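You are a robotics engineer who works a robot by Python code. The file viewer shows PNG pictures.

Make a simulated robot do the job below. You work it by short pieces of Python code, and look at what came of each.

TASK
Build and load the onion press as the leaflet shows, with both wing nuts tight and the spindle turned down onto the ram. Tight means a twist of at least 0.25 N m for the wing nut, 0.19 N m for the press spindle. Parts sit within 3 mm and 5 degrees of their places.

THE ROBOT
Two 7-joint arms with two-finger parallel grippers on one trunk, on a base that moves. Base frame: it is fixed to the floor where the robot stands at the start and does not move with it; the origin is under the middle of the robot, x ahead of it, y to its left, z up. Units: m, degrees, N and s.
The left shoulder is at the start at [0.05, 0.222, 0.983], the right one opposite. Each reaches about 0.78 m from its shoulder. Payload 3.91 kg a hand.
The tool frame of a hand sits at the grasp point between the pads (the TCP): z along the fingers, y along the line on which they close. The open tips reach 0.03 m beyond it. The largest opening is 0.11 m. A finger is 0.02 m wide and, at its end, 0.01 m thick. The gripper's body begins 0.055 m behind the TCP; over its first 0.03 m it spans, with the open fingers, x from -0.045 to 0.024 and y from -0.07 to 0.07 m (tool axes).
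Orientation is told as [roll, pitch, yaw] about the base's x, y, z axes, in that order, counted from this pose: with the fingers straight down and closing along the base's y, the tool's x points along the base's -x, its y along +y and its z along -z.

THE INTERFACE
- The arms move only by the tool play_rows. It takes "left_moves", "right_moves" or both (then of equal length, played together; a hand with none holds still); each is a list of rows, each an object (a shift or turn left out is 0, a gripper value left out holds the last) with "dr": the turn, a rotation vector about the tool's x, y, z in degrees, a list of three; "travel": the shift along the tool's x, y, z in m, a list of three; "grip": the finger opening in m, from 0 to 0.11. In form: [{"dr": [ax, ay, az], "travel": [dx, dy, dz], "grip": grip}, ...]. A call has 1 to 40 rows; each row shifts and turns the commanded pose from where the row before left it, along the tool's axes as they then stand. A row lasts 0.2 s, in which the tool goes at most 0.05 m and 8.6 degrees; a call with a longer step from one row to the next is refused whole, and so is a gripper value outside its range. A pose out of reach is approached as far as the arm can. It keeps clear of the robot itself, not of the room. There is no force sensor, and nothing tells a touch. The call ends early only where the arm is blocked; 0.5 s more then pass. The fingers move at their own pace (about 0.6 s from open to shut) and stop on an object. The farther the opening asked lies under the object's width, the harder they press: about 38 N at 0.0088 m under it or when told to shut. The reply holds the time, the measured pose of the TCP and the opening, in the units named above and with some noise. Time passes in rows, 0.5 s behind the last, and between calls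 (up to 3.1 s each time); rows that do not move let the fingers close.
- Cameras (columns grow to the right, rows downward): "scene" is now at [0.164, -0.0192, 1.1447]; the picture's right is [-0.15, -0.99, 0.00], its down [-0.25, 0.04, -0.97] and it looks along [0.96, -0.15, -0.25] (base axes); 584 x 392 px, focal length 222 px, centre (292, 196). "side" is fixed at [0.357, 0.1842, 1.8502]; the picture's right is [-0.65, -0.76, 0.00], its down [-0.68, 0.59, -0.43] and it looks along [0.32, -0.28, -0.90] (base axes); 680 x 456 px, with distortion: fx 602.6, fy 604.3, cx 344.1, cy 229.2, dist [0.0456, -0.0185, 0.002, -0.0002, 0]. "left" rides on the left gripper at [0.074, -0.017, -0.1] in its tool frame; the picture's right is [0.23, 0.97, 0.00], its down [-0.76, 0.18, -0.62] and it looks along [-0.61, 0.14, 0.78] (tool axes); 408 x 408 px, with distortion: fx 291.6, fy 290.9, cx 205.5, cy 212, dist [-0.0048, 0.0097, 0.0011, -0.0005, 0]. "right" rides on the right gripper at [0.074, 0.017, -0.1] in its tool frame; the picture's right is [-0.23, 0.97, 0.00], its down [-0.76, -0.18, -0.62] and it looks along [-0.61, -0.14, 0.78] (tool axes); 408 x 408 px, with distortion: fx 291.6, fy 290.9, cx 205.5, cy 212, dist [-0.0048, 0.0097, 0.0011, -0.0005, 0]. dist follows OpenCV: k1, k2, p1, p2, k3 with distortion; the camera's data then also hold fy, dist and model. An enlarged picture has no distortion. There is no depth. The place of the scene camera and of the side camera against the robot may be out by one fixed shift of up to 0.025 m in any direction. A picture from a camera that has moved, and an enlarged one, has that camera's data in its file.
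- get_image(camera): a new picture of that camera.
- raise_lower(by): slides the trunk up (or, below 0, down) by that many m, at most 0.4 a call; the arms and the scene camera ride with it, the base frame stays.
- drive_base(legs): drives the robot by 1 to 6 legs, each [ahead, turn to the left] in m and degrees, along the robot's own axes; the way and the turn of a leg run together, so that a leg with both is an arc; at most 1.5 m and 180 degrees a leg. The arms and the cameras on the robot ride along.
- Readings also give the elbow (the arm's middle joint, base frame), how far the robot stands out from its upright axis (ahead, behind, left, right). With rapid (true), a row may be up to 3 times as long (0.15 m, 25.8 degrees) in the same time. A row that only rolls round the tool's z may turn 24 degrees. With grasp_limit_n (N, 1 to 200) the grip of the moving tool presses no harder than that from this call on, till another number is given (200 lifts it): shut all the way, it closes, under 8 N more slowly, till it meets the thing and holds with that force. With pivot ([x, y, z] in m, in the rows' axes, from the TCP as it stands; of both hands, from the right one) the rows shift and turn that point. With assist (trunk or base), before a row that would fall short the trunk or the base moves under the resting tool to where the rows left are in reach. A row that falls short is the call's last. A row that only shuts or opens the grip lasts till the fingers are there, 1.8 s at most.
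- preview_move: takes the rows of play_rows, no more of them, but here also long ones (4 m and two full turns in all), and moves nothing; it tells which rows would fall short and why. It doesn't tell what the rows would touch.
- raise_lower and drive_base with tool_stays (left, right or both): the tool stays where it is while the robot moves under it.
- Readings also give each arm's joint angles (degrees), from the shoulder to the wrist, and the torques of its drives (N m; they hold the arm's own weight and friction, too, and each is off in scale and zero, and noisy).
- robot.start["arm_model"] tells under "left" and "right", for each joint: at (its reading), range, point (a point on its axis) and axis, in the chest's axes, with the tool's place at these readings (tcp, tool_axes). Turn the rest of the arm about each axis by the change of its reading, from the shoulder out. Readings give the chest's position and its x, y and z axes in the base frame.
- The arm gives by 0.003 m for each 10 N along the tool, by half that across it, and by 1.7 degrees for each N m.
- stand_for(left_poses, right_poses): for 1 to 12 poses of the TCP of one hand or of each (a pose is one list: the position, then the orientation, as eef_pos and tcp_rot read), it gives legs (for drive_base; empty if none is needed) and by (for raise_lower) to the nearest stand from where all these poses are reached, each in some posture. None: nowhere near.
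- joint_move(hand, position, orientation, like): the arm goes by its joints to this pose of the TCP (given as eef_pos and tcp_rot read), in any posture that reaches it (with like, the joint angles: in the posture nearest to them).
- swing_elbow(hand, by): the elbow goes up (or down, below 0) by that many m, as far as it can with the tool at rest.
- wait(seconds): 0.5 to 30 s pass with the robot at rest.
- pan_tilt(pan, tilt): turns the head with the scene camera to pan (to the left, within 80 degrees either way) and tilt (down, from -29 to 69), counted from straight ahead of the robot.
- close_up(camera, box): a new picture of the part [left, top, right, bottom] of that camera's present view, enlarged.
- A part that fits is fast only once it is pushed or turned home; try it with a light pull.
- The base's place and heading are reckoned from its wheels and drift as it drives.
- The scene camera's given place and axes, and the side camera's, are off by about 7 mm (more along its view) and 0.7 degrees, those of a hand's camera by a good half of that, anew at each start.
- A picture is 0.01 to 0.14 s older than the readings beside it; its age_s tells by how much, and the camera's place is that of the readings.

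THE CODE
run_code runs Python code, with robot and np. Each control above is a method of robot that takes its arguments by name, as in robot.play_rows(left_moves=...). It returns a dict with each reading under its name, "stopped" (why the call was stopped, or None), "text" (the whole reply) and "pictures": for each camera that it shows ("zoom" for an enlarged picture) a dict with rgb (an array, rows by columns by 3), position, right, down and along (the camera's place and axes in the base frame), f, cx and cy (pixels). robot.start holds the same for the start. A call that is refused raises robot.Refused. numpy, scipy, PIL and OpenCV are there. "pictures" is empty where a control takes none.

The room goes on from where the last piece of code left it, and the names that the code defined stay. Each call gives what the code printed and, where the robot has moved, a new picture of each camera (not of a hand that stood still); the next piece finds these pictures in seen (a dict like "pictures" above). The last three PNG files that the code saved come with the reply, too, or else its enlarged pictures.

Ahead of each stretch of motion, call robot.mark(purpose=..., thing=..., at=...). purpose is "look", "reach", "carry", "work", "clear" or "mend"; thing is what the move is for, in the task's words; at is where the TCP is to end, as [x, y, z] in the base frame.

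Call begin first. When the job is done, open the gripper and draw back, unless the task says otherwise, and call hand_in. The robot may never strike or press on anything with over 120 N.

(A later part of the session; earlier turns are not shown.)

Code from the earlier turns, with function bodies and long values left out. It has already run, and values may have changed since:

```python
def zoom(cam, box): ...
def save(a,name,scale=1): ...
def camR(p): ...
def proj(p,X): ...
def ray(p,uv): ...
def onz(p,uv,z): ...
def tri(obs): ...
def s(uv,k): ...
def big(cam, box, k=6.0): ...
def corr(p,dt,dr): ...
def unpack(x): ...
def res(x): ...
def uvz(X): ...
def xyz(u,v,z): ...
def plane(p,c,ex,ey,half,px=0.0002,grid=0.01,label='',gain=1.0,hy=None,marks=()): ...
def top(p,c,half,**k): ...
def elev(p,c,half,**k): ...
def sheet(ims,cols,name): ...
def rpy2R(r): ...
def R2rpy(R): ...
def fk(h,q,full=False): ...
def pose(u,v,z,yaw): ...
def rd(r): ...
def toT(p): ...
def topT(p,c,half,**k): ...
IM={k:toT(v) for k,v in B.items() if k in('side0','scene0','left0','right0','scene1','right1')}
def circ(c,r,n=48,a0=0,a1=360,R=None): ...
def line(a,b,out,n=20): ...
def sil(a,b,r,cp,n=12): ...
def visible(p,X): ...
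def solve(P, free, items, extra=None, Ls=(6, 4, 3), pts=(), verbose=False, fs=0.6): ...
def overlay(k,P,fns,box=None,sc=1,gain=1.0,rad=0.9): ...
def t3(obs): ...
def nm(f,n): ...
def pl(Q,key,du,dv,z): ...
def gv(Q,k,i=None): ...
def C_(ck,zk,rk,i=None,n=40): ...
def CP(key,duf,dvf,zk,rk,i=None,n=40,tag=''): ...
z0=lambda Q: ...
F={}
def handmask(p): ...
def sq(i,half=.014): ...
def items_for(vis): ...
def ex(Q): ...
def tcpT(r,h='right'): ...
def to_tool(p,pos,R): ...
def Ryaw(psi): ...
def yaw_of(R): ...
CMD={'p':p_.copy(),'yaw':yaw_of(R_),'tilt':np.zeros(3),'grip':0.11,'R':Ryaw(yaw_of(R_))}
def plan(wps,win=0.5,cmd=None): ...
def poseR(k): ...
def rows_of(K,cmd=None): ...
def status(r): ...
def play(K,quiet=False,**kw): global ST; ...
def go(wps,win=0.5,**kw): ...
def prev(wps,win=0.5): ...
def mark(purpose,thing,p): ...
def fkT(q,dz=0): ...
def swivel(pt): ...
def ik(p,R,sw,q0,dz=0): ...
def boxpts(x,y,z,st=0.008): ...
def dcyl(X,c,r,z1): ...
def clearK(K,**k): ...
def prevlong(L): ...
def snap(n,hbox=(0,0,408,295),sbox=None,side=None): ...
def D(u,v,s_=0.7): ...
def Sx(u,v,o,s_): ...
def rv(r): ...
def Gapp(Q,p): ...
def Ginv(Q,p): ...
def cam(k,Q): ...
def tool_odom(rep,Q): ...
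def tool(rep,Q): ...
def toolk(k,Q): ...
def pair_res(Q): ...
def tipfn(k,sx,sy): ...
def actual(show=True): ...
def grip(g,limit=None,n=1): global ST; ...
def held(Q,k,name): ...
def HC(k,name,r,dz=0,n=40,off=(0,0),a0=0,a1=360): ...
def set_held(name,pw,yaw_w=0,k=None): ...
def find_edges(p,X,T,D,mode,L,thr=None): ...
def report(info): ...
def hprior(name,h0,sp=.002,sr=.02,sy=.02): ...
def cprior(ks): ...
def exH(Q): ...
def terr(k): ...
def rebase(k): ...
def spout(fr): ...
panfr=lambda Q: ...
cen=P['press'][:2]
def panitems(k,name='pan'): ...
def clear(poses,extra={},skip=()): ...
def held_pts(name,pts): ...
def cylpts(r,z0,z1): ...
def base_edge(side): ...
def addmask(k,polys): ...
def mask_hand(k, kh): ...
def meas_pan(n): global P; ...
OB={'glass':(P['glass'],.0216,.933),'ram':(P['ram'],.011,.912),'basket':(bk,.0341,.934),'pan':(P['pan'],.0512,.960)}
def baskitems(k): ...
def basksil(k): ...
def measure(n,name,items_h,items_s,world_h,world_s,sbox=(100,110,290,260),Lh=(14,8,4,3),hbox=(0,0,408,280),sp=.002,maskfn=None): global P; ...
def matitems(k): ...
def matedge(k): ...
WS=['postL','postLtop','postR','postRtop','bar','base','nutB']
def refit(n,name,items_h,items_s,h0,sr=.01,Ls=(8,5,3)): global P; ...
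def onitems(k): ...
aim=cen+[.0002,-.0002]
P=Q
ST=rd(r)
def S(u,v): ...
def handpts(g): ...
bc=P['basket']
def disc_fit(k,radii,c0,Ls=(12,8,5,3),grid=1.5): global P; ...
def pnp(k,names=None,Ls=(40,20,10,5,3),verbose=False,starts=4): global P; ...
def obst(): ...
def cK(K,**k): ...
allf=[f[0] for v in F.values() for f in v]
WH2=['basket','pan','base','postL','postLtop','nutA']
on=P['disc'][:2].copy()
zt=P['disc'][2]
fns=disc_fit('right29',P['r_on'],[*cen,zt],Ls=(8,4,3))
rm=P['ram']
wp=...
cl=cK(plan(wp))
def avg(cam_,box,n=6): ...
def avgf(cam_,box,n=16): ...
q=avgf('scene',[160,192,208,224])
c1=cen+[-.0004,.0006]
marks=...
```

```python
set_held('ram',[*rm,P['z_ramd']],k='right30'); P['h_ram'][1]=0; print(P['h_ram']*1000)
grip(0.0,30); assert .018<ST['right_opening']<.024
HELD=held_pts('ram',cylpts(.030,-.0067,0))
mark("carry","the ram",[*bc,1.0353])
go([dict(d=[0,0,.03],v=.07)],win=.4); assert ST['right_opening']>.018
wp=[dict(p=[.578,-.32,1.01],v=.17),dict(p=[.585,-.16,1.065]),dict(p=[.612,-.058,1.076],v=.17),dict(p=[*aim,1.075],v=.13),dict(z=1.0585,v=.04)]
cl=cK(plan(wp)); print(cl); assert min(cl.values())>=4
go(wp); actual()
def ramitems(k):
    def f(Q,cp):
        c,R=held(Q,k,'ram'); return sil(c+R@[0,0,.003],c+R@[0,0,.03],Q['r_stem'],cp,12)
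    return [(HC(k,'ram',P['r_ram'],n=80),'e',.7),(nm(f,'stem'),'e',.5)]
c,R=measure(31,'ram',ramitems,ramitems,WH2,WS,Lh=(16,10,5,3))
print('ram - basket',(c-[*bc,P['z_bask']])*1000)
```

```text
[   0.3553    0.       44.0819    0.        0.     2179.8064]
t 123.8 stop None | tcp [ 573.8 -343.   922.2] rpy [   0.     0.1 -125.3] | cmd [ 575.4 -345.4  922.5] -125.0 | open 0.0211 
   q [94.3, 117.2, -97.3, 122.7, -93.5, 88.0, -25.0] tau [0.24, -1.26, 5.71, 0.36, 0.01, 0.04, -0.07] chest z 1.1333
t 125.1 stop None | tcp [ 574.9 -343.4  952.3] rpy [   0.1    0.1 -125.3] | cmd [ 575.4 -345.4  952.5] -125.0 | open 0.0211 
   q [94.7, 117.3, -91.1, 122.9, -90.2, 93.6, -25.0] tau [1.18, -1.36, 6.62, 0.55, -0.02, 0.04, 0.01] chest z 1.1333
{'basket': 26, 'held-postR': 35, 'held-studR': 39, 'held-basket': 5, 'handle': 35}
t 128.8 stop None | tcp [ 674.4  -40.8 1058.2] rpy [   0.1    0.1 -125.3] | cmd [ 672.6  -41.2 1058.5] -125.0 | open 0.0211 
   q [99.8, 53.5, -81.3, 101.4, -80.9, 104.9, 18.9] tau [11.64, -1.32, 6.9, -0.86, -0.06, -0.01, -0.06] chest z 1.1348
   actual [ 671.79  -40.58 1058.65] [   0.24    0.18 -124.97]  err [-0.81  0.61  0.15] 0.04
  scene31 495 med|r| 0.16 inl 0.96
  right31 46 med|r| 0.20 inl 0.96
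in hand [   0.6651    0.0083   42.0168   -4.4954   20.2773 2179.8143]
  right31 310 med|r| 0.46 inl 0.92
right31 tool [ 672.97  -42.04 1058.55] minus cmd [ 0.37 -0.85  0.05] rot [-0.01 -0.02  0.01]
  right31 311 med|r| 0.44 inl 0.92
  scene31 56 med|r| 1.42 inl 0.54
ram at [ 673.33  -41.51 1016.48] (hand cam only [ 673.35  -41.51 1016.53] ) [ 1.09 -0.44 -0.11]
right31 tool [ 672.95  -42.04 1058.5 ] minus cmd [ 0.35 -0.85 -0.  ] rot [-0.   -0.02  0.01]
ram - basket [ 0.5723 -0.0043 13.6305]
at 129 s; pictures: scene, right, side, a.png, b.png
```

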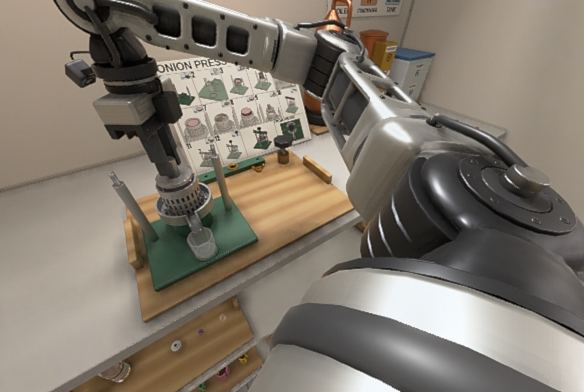

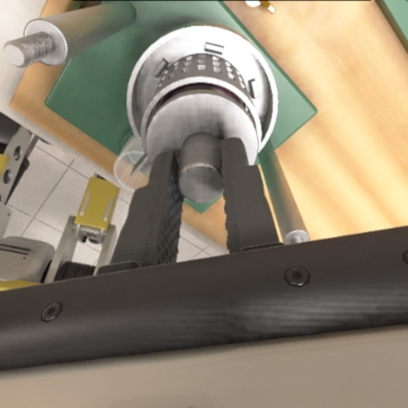

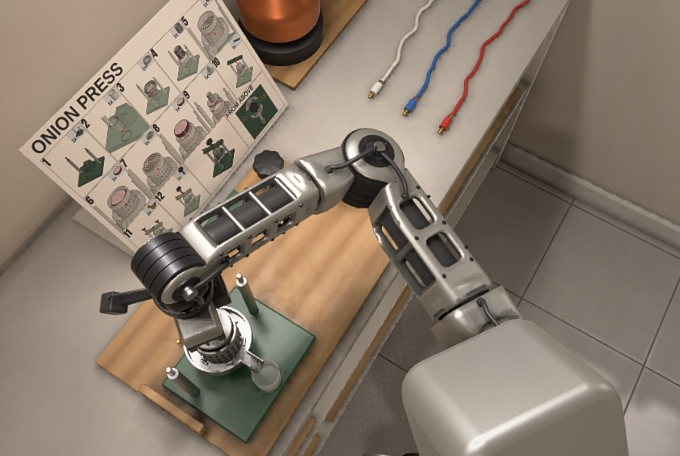

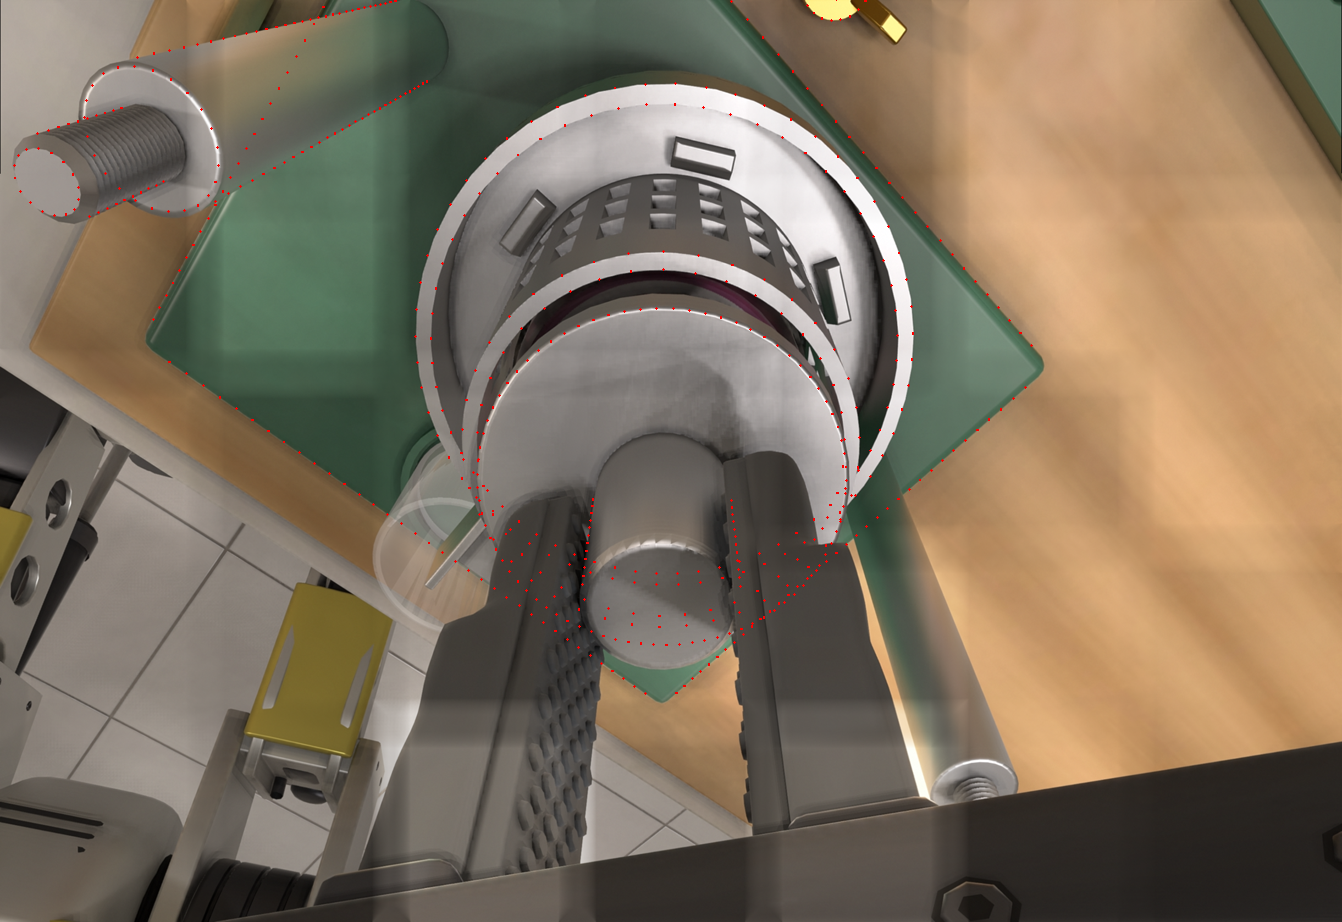

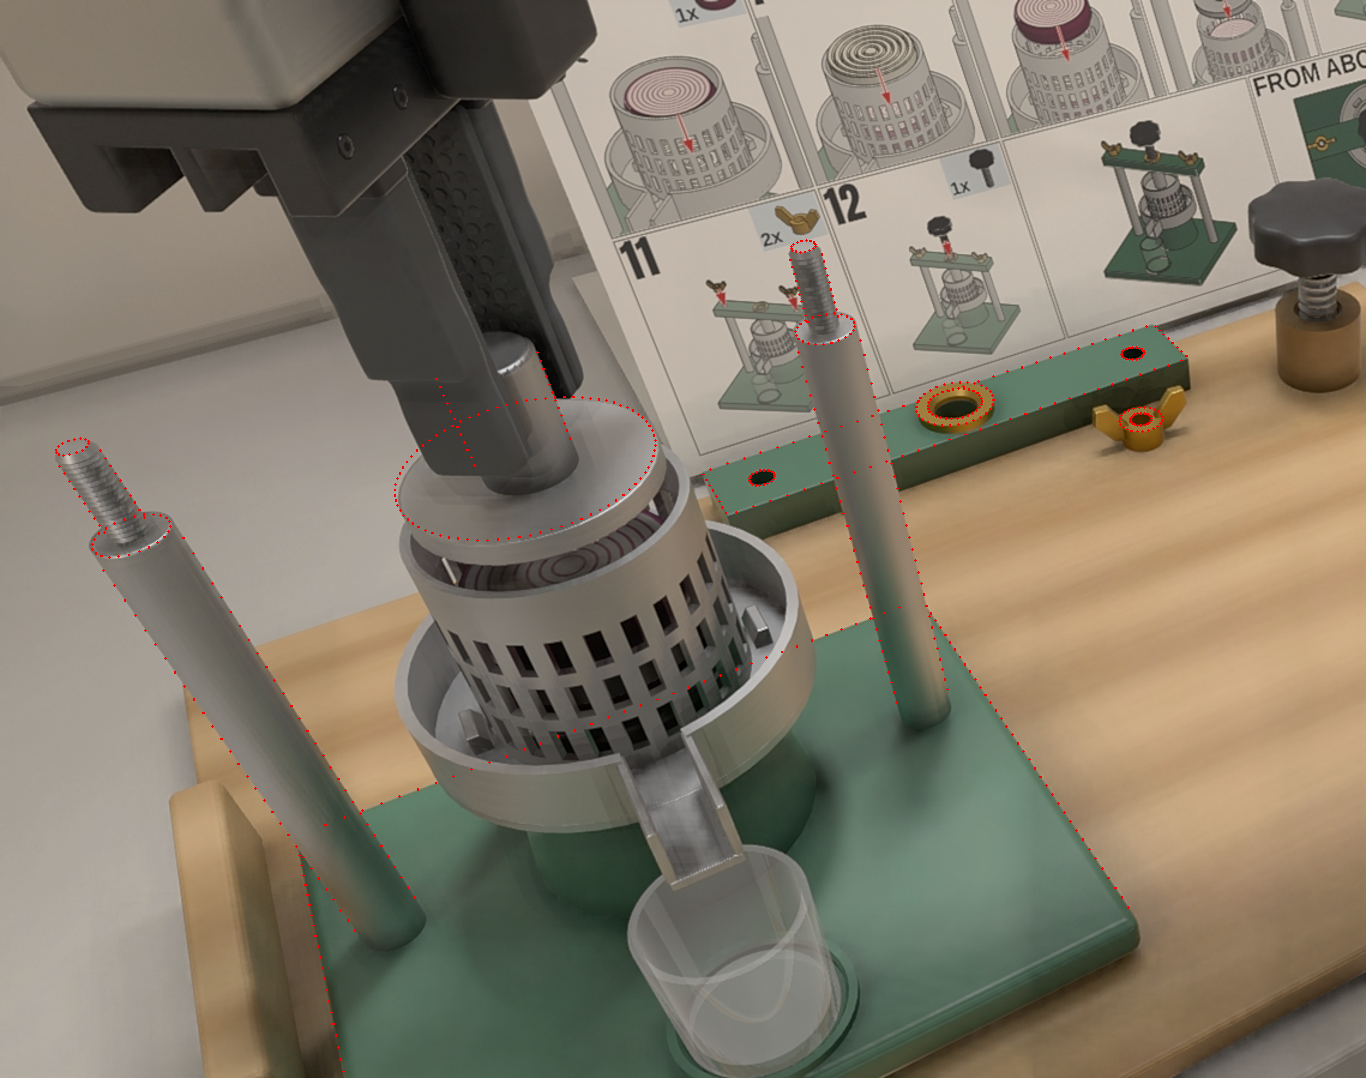

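```python
import inspect
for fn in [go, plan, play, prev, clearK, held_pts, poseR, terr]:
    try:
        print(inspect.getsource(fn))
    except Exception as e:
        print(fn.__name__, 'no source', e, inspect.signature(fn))
c,R=refit(31,'ram',ramitems,ramitems,[.0004,0,.0435,0,0,2.1798])
print(bc, aim, cen)
```

```text
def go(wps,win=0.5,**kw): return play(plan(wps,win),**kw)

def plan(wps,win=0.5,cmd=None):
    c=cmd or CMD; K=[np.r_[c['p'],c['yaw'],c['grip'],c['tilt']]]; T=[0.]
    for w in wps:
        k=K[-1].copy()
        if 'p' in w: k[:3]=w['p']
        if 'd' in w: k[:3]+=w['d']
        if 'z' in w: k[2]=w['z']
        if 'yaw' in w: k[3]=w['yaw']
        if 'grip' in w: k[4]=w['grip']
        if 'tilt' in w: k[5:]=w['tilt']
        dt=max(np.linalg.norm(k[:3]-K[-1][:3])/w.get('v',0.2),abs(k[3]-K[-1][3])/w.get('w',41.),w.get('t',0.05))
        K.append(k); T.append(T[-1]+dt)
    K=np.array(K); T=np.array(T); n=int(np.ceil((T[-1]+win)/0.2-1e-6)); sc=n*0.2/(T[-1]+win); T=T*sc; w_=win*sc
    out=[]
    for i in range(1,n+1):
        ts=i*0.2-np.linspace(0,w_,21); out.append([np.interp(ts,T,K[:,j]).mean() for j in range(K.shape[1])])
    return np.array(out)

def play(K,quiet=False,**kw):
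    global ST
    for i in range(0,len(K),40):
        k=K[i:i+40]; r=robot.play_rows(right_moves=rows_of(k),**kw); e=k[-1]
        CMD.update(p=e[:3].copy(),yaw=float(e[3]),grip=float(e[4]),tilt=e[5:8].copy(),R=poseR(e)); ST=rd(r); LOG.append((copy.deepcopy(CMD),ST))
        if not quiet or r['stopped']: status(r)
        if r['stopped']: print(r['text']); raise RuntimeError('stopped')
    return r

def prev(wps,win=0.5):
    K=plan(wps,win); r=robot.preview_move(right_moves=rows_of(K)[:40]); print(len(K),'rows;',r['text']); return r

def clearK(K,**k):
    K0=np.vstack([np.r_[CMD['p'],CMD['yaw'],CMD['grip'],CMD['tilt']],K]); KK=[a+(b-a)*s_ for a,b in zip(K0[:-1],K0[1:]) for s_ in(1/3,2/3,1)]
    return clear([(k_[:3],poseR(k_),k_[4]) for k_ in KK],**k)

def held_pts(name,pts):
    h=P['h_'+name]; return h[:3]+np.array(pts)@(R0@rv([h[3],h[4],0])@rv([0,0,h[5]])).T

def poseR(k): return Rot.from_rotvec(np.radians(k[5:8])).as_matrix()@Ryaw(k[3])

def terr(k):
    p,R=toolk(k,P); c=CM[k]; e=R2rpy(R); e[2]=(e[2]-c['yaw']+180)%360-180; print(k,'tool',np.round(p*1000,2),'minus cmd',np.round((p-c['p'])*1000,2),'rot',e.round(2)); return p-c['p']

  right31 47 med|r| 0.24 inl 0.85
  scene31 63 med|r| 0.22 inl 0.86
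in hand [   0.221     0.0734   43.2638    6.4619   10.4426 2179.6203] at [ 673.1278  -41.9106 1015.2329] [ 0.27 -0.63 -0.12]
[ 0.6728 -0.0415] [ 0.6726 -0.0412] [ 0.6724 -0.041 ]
at 129 s; pictures: none, as the robot has not moved
```

```python
rebase('right31'); print(CMD['p']*1000, CMD['yaw'])
p0=CMD['p']+np.array([-0.0005,0.0003,0])
tgt=np.r_[p0[:2],1.0346]
mark('carry','ram',tgt)
go([dict(p=np.r_[p0[:2],1.055],v=.02),dict(p=tgt,v=.025)],win=.3)
snap(32,hbox=(0,0,408,280),sbox=(100,110,290,260))
c,R=measure(32,'ram',ramitems,ramitems,WH2,WS+['pan','basket'])
```

```text
[ 672.9505  -42.0421 1058.4968] -124.9984629119095
t 130.5 stop None | tcp [ 674.4  -39.4 1035. ] rpy [   0.1    0.2 -125.3] | cmd [ 672.5  -41.7 1034.6] -125.0 | open 0.0211 
   q [97.1, 54.3, -82.2, 103.0, -82.9, 102.1, 19.1] tau [10.79, -1.24, 6.51, -0.79, -0.22, -0.1, -0.09] chest z 1.1348
  scene32 646 med|r| 0.16 inl 0.96
  right32 30 med|r| 0.62 inl 0.73
in hand [   1.3134    0.395    41.1261   -9.9886   -0.5917 2179.6302]
  right32 269 med|r| 0.42 inl 0.94
right32 tool [ 672.86  -41.04 1034.44] minus cmd [ 0.41  0.7  -0.16] rot [-0.03 -0.02 -0.01]
  right32 269 med|r| 0.42 inl 0.94
  scene32 27 med|r| 1.58 inl 0.48
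ram at [673.91 -40.19 993.31] (hand cam only [673.91 -40.19 993.32] ) [ 0.3   0.53 -0.12]
right32 tool [ 672.86  -41.04 1034.44] minus cmd [ 0.41  0.7  -0.16] rot [-0.03 -0.02 -0.01]
at 131 s; pictures: scene, right, side, a.png, b.png
```

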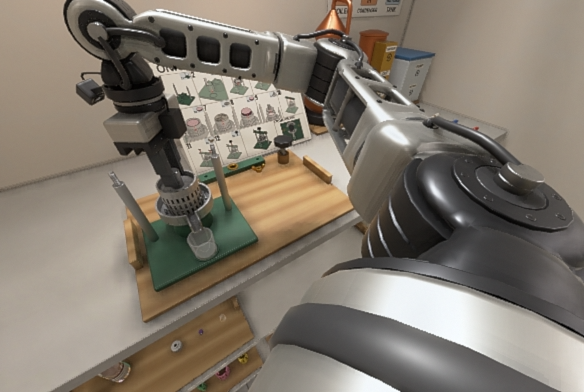

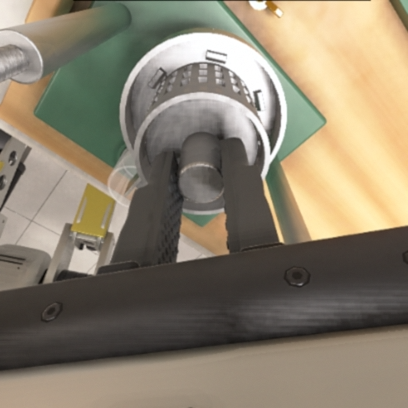

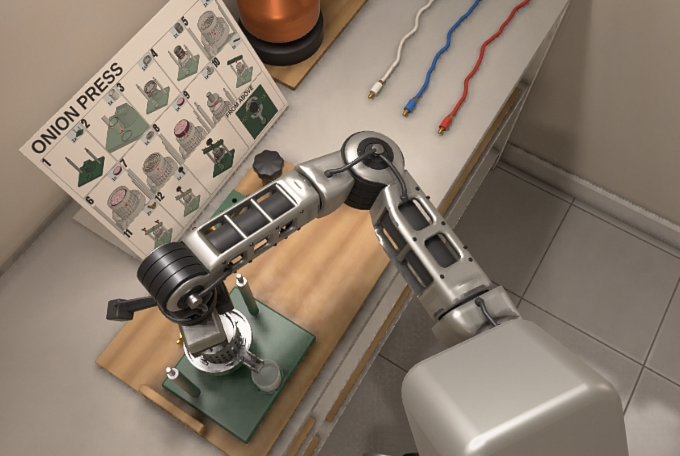

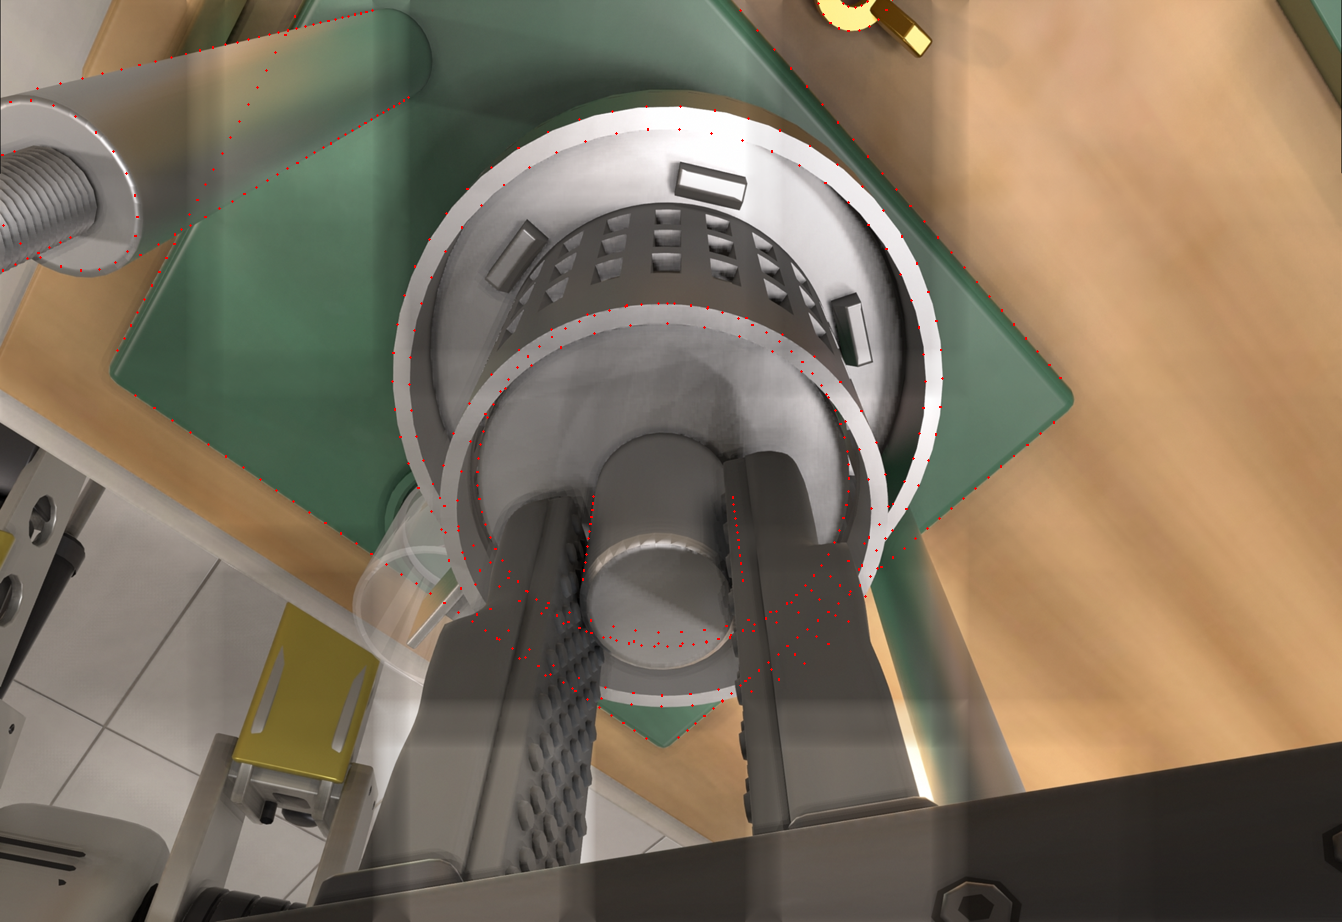

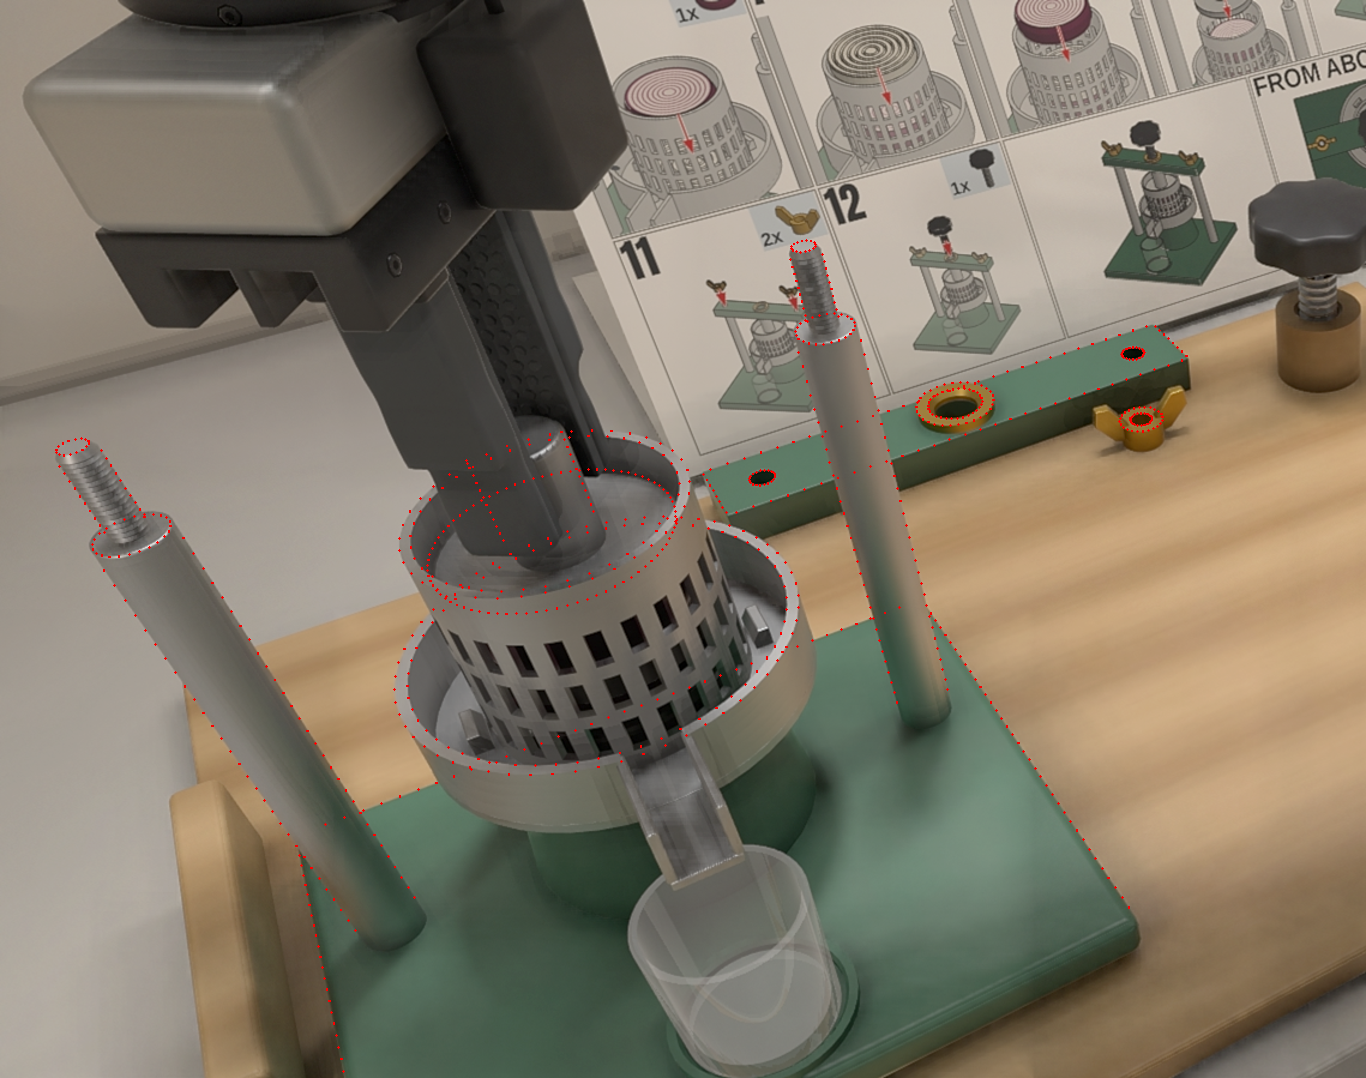

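```python
print(P['bar'],P['z_bar'],P['press'])
HELD=None
pb_=np.array([P['bar'][0],P['bar'][1],0.905])
wp=[dict(grip=.04,t=.4),dict(z=1.095,v=.12),dict(p=np.r_[pb_[:2]+[-.03,.03],1.085],yaw=-95,grip=.05),dict(p=np.r_[pb_[:2],1.0],yaw=-90,grip=.055),dict(z=.95,v=.12),dict(z=.905,v=.1)]
print(cK(plan(wp))); prev(wp)
print([ (k,type(v)) for k,v in OB.items()])
```

```text
[ 0.8236 -0.1928 -0.0001] 0.8871871365864371 [ 0.6724 -0.041  -0.0057]
{'postR': 39, 'studR': 29, 'basket': 2, 'leaflet': 14}
19 rows; every row is in reach
[('glass', <class 'tuple'>), ('pan', <class 'tuple'>), ('basket', <class 'tuple'>), ('knob', <class 'tuple'>), ('handle0', <class 'tuple'>), ('handle1', <class 'tuple'>), ('handle2', <class 'tuple'>), ('handle3', <class 'tuple'>), ('handle4', <class 'tuple'>), ('handle5', <class 'tuple'>), ('handle6', <class 'tuple'>), ('handle7', <class 'tuple'>), ('handle8', <class 'tuple'>), ('handle9', <class 'tuple'>), ('handle10', <class 'tuple'>), ('handle11', <class 'tuple'>), ('handle12', <class 'tuple'>), ('handle13', <class 'tuple'>), ('handle14', <class 'tuple'>), ('handle15', <class 'tuple'>), ('handle16', <class 'tuple'>), ('handle17', <class 'tuple'>), ('handle18', <class 'tuple'>), ('handle19', <class 'tuple'>), ('handle20', <class 'tuple'>), ('handle21', <class 'tuple'>), ('handle22', <class 'tuple'>), ('handle23', <class 'tuple'>), ('handle24', <class 'tuple'>), ('handle25', <class 'tuple'>), ('handle26', <class 'tuple'>)]
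at 131 s; pictures: scene, side
```

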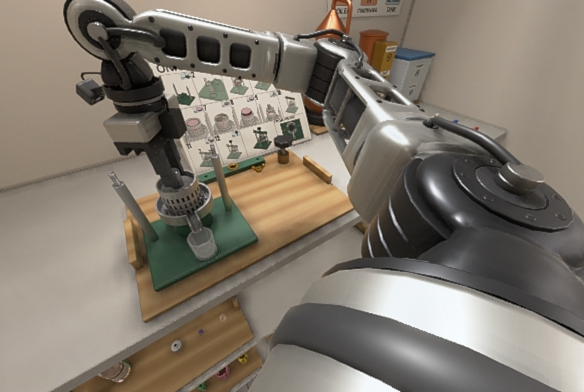

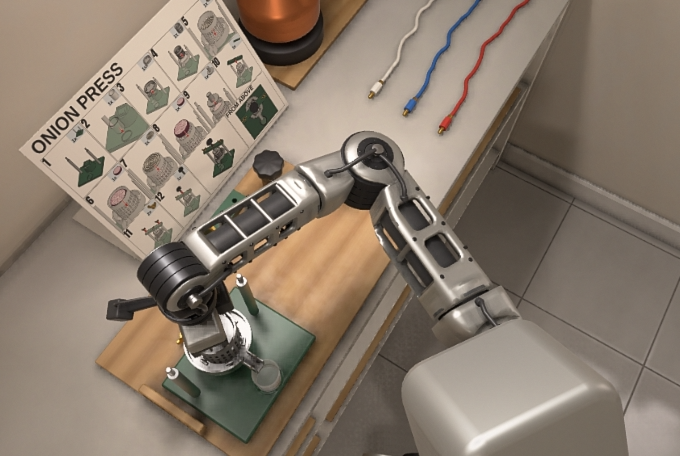

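```python
mark('clear','ram',np.r_[CMD['p'][:2],1.085])
grip(.04,limit=30)
go([dict(z=1.085,v=.12)],win=.3)
snap(33,hbox=(0,0,408,280),sbox=(100,110,290,260))
mark('reach','crossbar',pb_)
wp=[dict(p=np.r_[CMD['p'][:2]+[.02,-.015],1.098],yaw=-121,v=.15),dict(p=np.r_[pb_[:2]+[-.03,.03],1.085],yaw=-95,grip=.05),dict(p=np.r_[pb_[:2],1.0],yaw=-90,grip=.055),dict(z=.95,v=.12)]
print(cK(plan(wp))); go(wp)
snap(34,hbox=(0,0,408,295),sbox=(160,110,330,240))
save(IM['right33']['rgb'],'a.png'); save(IM['right34']['rgb'],'b.png'); save(IM['scene34']['rgb'],'c.png')
```

```text
t 131.1 stop None | tcp [ 674.6  -39.2 1035. ] rpy [   0.1    0.1 -125.3] | cmd [ 672.5  -41.7 1034.6] -125.0 | open 0.04 
   q [97.1, 54.2, -82.2, 102.9, -82.9, 102.1, 19.1] tau [10.77, -0.41, 6.21, -0.21, -0.04, 0.02, -0.05] chest z 1.1348
t 132.4 stop None | tcp [ 673.9  -39.9 1084.8] rpy [   0.1    0.2 -125.3] | cmd [ 672.5  -41.7 1085. ] -125.0 | open 0.04 
   q [106.1, 52.5, -84.7, 99.2, -77.1, 106.0, 18.4] tau [10.39, -1.19, 6.1, -0.55, -0.11, 0.0, -0.02] chest z 1.1343
{'studR': 32, 'leaflet': 36}
t 135.2 stop None | tcp [ 823.1 -192.5  949.9] rpy [ -0.2   0.1 -90.5] | cmd [ 823.6 -192.8  950. ] -90.0 | open 0.0548 
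   q [89.3, 58.5, -88.3, 65.3, -90.6, 91.0, -58.8] tau [11.69, -0.22, 5.82, 0.13, -0.04, -0.02, 0.0] chest z 1.1357
at 135 s; pictures: scene, right, side, c.png
```

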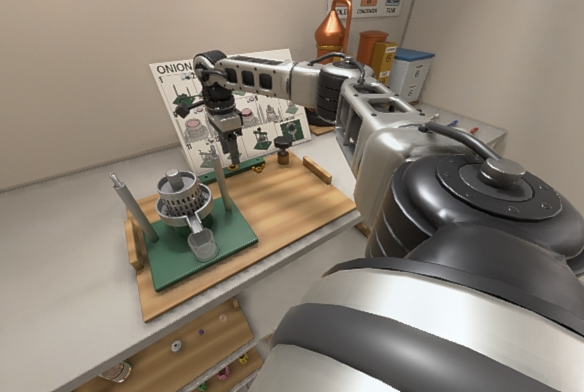

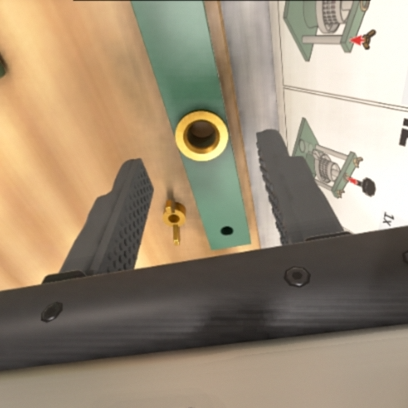

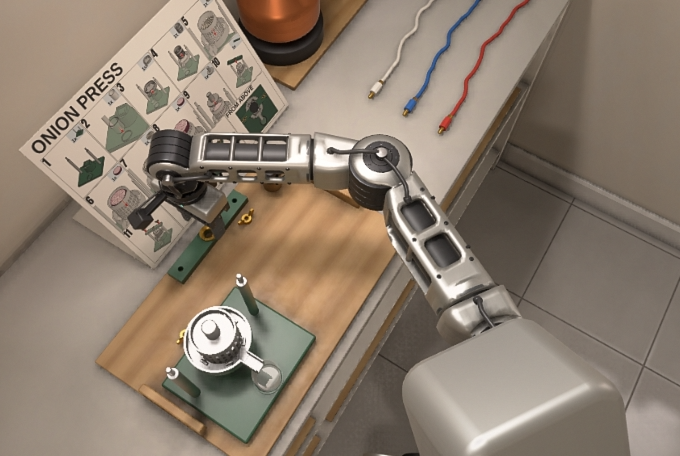

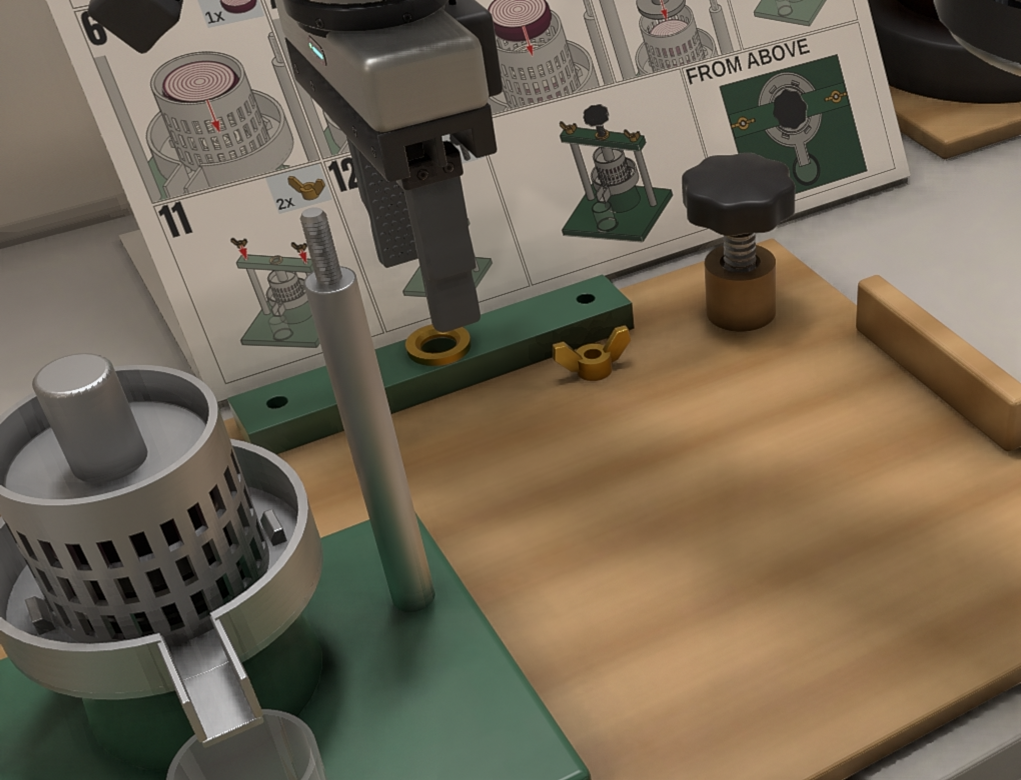

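```python
k='right34'; mask_hand(k,k); pnp(k,['bar','nutB'],verbose=True)
save(overlay(k,P,[f[0] for n_ in ['bar','nutB'] for f in F[n_]],sc=.55),'a.png')
k='right33'; mask_hand(k,k); pnp(k,WH2); mask_hand('scene33',k); pnp('scene33',WS+['pan','basket'])
def ramf(r,dz): 
    return nm(lambda Q,cp: circ(np.array([Q['ramW'][0],Q['ramW'][1],Q['ramW'][2]+dz]),r,40),'ramW')
P['ramW']=np.array([.673,-.041,1.025])
print(P['r_stem'],P['z_ramt'],P['z_ramd'],[(f[0].nm,f[1:]) for f in F['ram']])
save(overlay(k,P,[f[0] for n_ in WH2 for f in F[n_]]+[ramf(.011,-.0008),ramf(.011,-.0338)],sc=.55),'b.png')
```

```text
right34 160 med|r| 0.50 inl 0.87
    bar:r_bush0 30 inl 1.00 med -0.55
    bar:r_bush1 30 inl 1.00 med -0.00
    bar-1:r_holeNone 20 inl 0.85 med -0.35
    barside 23 inl 1.00 med -0.55
    barside 25 inl 1.00 med -0.30
    nutB:r_hub0 20 inl 0.50 med -0.34
    nutB:r_hub1 12 inl 0.33 med -1.54
right34 tool [ 823.81 -193.88  949.43] minus cmd [ 0.19 -1.1  -0.57] rot [-0.1  -0.13 -0.08]
  right33 355 med|r| 0.40 inl 0.92
right33 tool [ 672.44  -41.63 1084.89] minus cmd [-0.01  0.11 -0.11] rot [-0.05 -0.   -0.03]
  scene33 662 med|r| 0.16 inl 0.96
0.010981435455949472 0.9123 0.8778475138397116 [('ram:r_ramNone', ('e', 0.5)), ('stem', ('e', 0.7))]
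at 135 s; pictures: a.png, b.png
```

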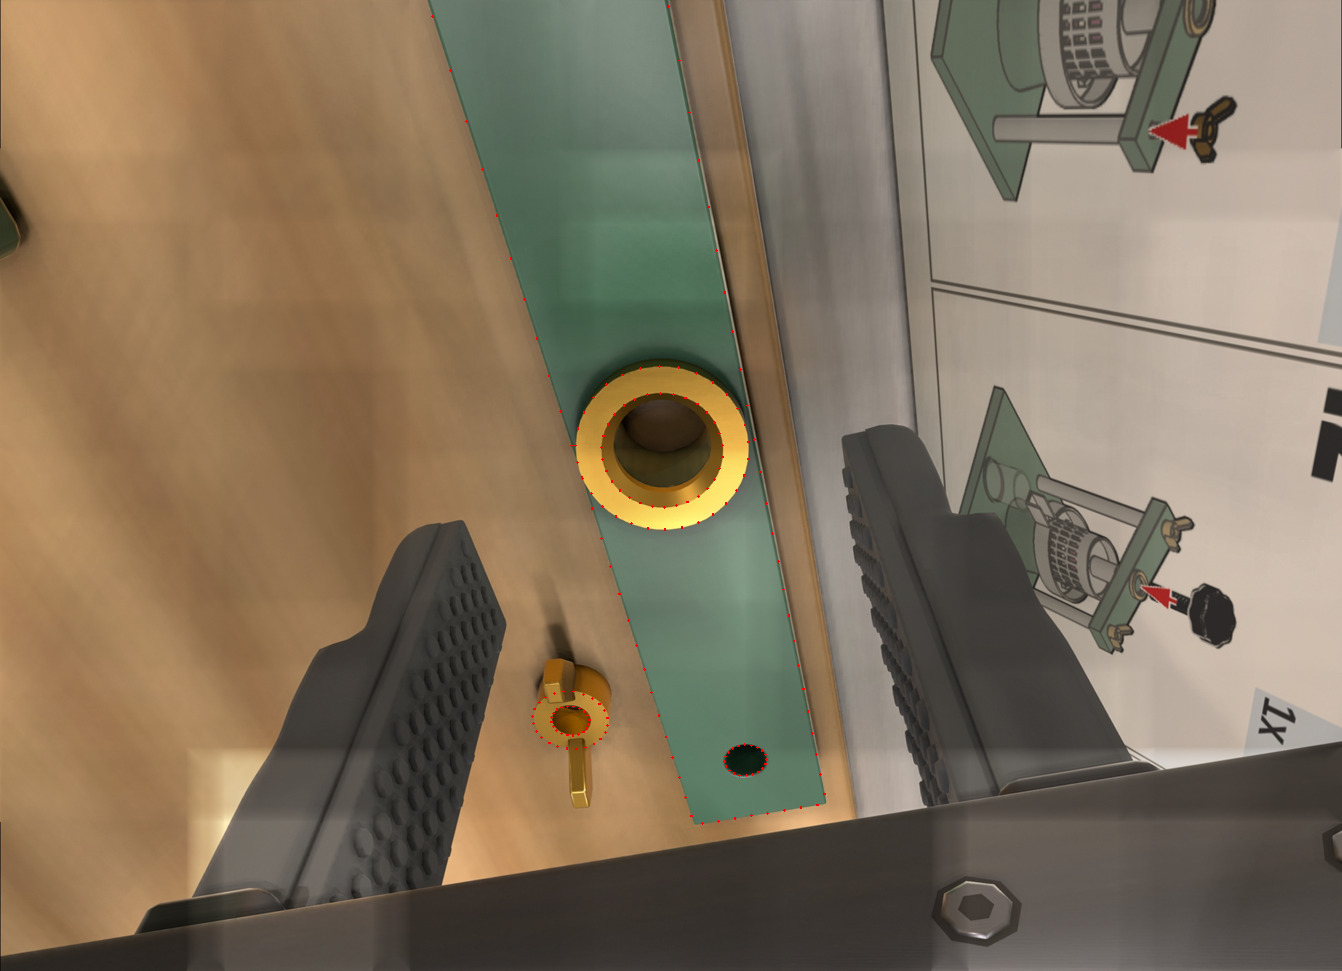

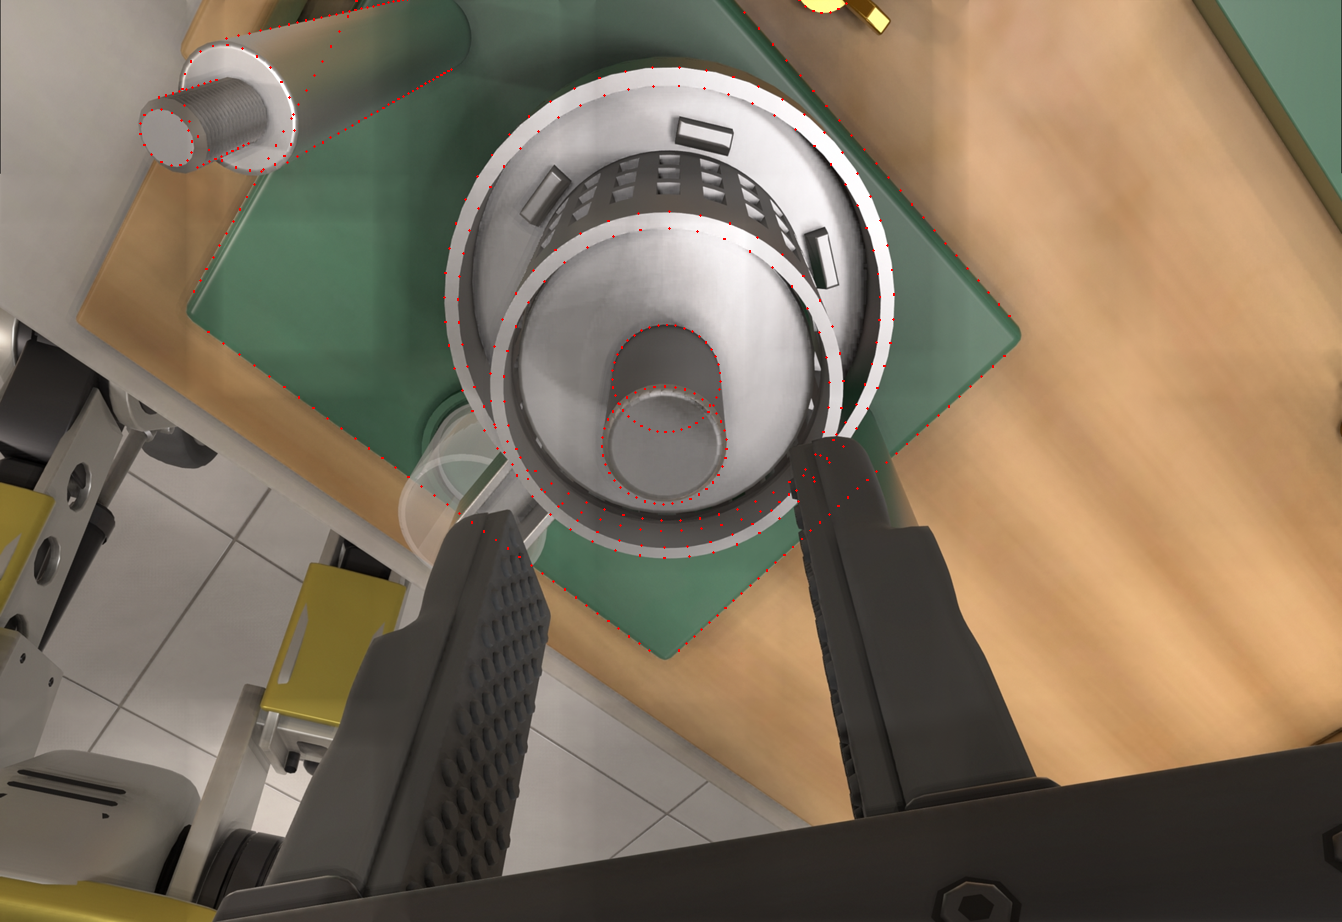

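```python
rebase('right34')
tg=np.array([P['bar'][0],P['bar'][1],0.9038])
mark('reach','crossbar',tg)
go([dict(p=np.r_[tg[:2],.93],yaw=-90,grip=.048,v=.08),dict(p=tg,v=.06)],win=.3,grasp_limit_n=200)
snap(35,hbox=(0,0,408,295),sbox=(160,110,330,240))
k='right35'; mask_hand(k,k); pnp(k,['bar','nutB'],verbose=True)
save(overlay(k,P,[f[0] for n_ in ['bar','nutB'] for f in F[n_]],sc=.55),'a.png')
```

```text
t 136.5 stop None | tcp [ 823.3 -191.3  904. ] rpy [ -0.2   0.1 -90.5] | cmd [ 823.6 -192.8  903.8] -90.0 | open 0.0481 
   q [84.2, 58.1, -89.0, 64.8, -90.9, 85.3, -58.9] tau [11.89, 0.37, 5.85, 0.35, -0.04, -0.05, -0.06] chest z 1.1357
  right35 93 med|r| 0.39 inl 1.00
    bar:r_bush0 29 inl 1.00 med -0.63
    bar:r_bush1 30 inl 1.00 med 0.48
    barside 17 inl 1.00 med -0.34
    barside 17 inl 1.00 med 0.00
right35 tool [ 823.72 -192.24  905.45] minus cmd [0.1  0.54 1.65] rot [-0.09 -0.04 -0.04]
at 137 s; pictures: scene, right, side, a.png
```

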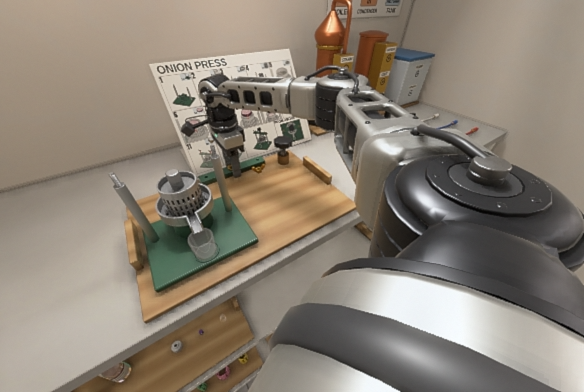

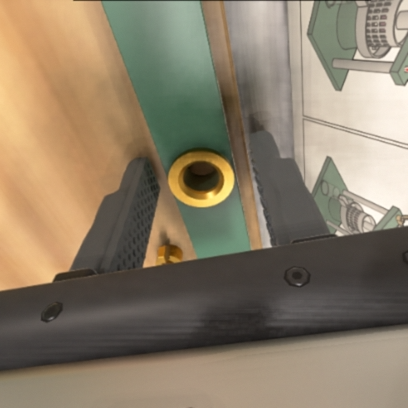

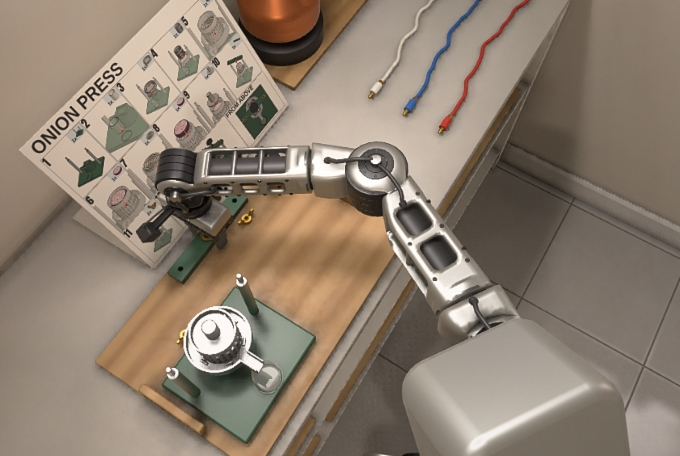

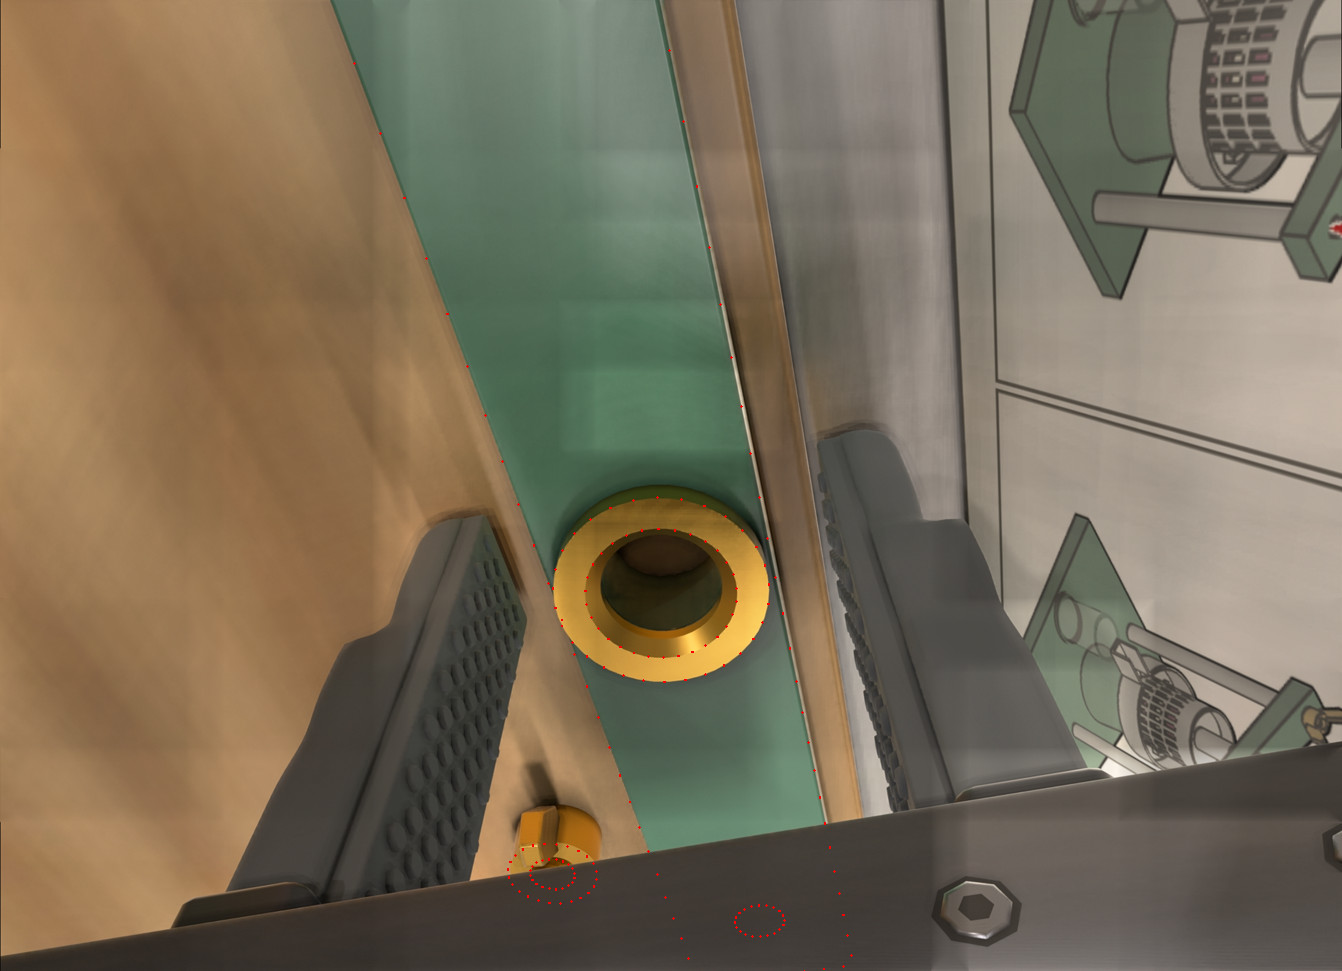

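```python
grip(0.0,limit=200)
mark('carry','crossbar',np.r_[cen[:2],1.062])
go([dict(d=[-.002,.002,.03],v=.08)],win=.3)
snap(36,hbox=(0,0,408,295),sbox=(160,110,330,240))
print([(f[0].nm,f[1:]) for f in F['bar']], P['r_bush'],P['z_bush'],P['w_bar'],P['l_bar'],P['r_hole'])
```

```text
t 137.3 stop None | tcp [ 823.1 -191.1  904.1] rpy [ -0.2   0.1 -90.5] | cmd [ 823.6 -192.8  903.8] -90.0 | open 0.0317 
   q [84.2, 58.1, -89.0, 64.8, -90.9, 85.3, -58.9] tau [11.8, 1.02, 5.82, 0.8, -0.09, -0.15, 0.0] chest z 1.1357
t 138.4 stop None | tcp [ 822.6 -189.5  933.5] rpy [ -0.3   0.1 -90.5] | cmd [ 821.6 -190.8  933.8] -90.0 | open 0.0317 
   q [87.2, 58.6, -88.0, 66.2, -91.0, 89.2, -58.0] tau [14.87, -0.06, 7.91, 0.02, -0.03, 0.08, -0.08] chest z 1.1365
[('bar:r_bush0', ('+', 1)), ('bar:r_bush1', ('-', 1)), ('bar1:r_holeNone', ('+', 1)), ('bar-1:r_holeNone', ('+', 1)), ('barside', ('e', 0.7)), ('barside', ('e', 0.7)), ('barend', ('e', 0.7)), ('barend', ('e', 0.7))] [0.0105 0.015 ] 0.8914358208852393 0.01591797673740138 0.09606780356333249 0.004718129563441237
at 138 s; pictures: scene, right, side, 1825_zoom.png, 1826_zoom.png, 1827_zoom.png
```

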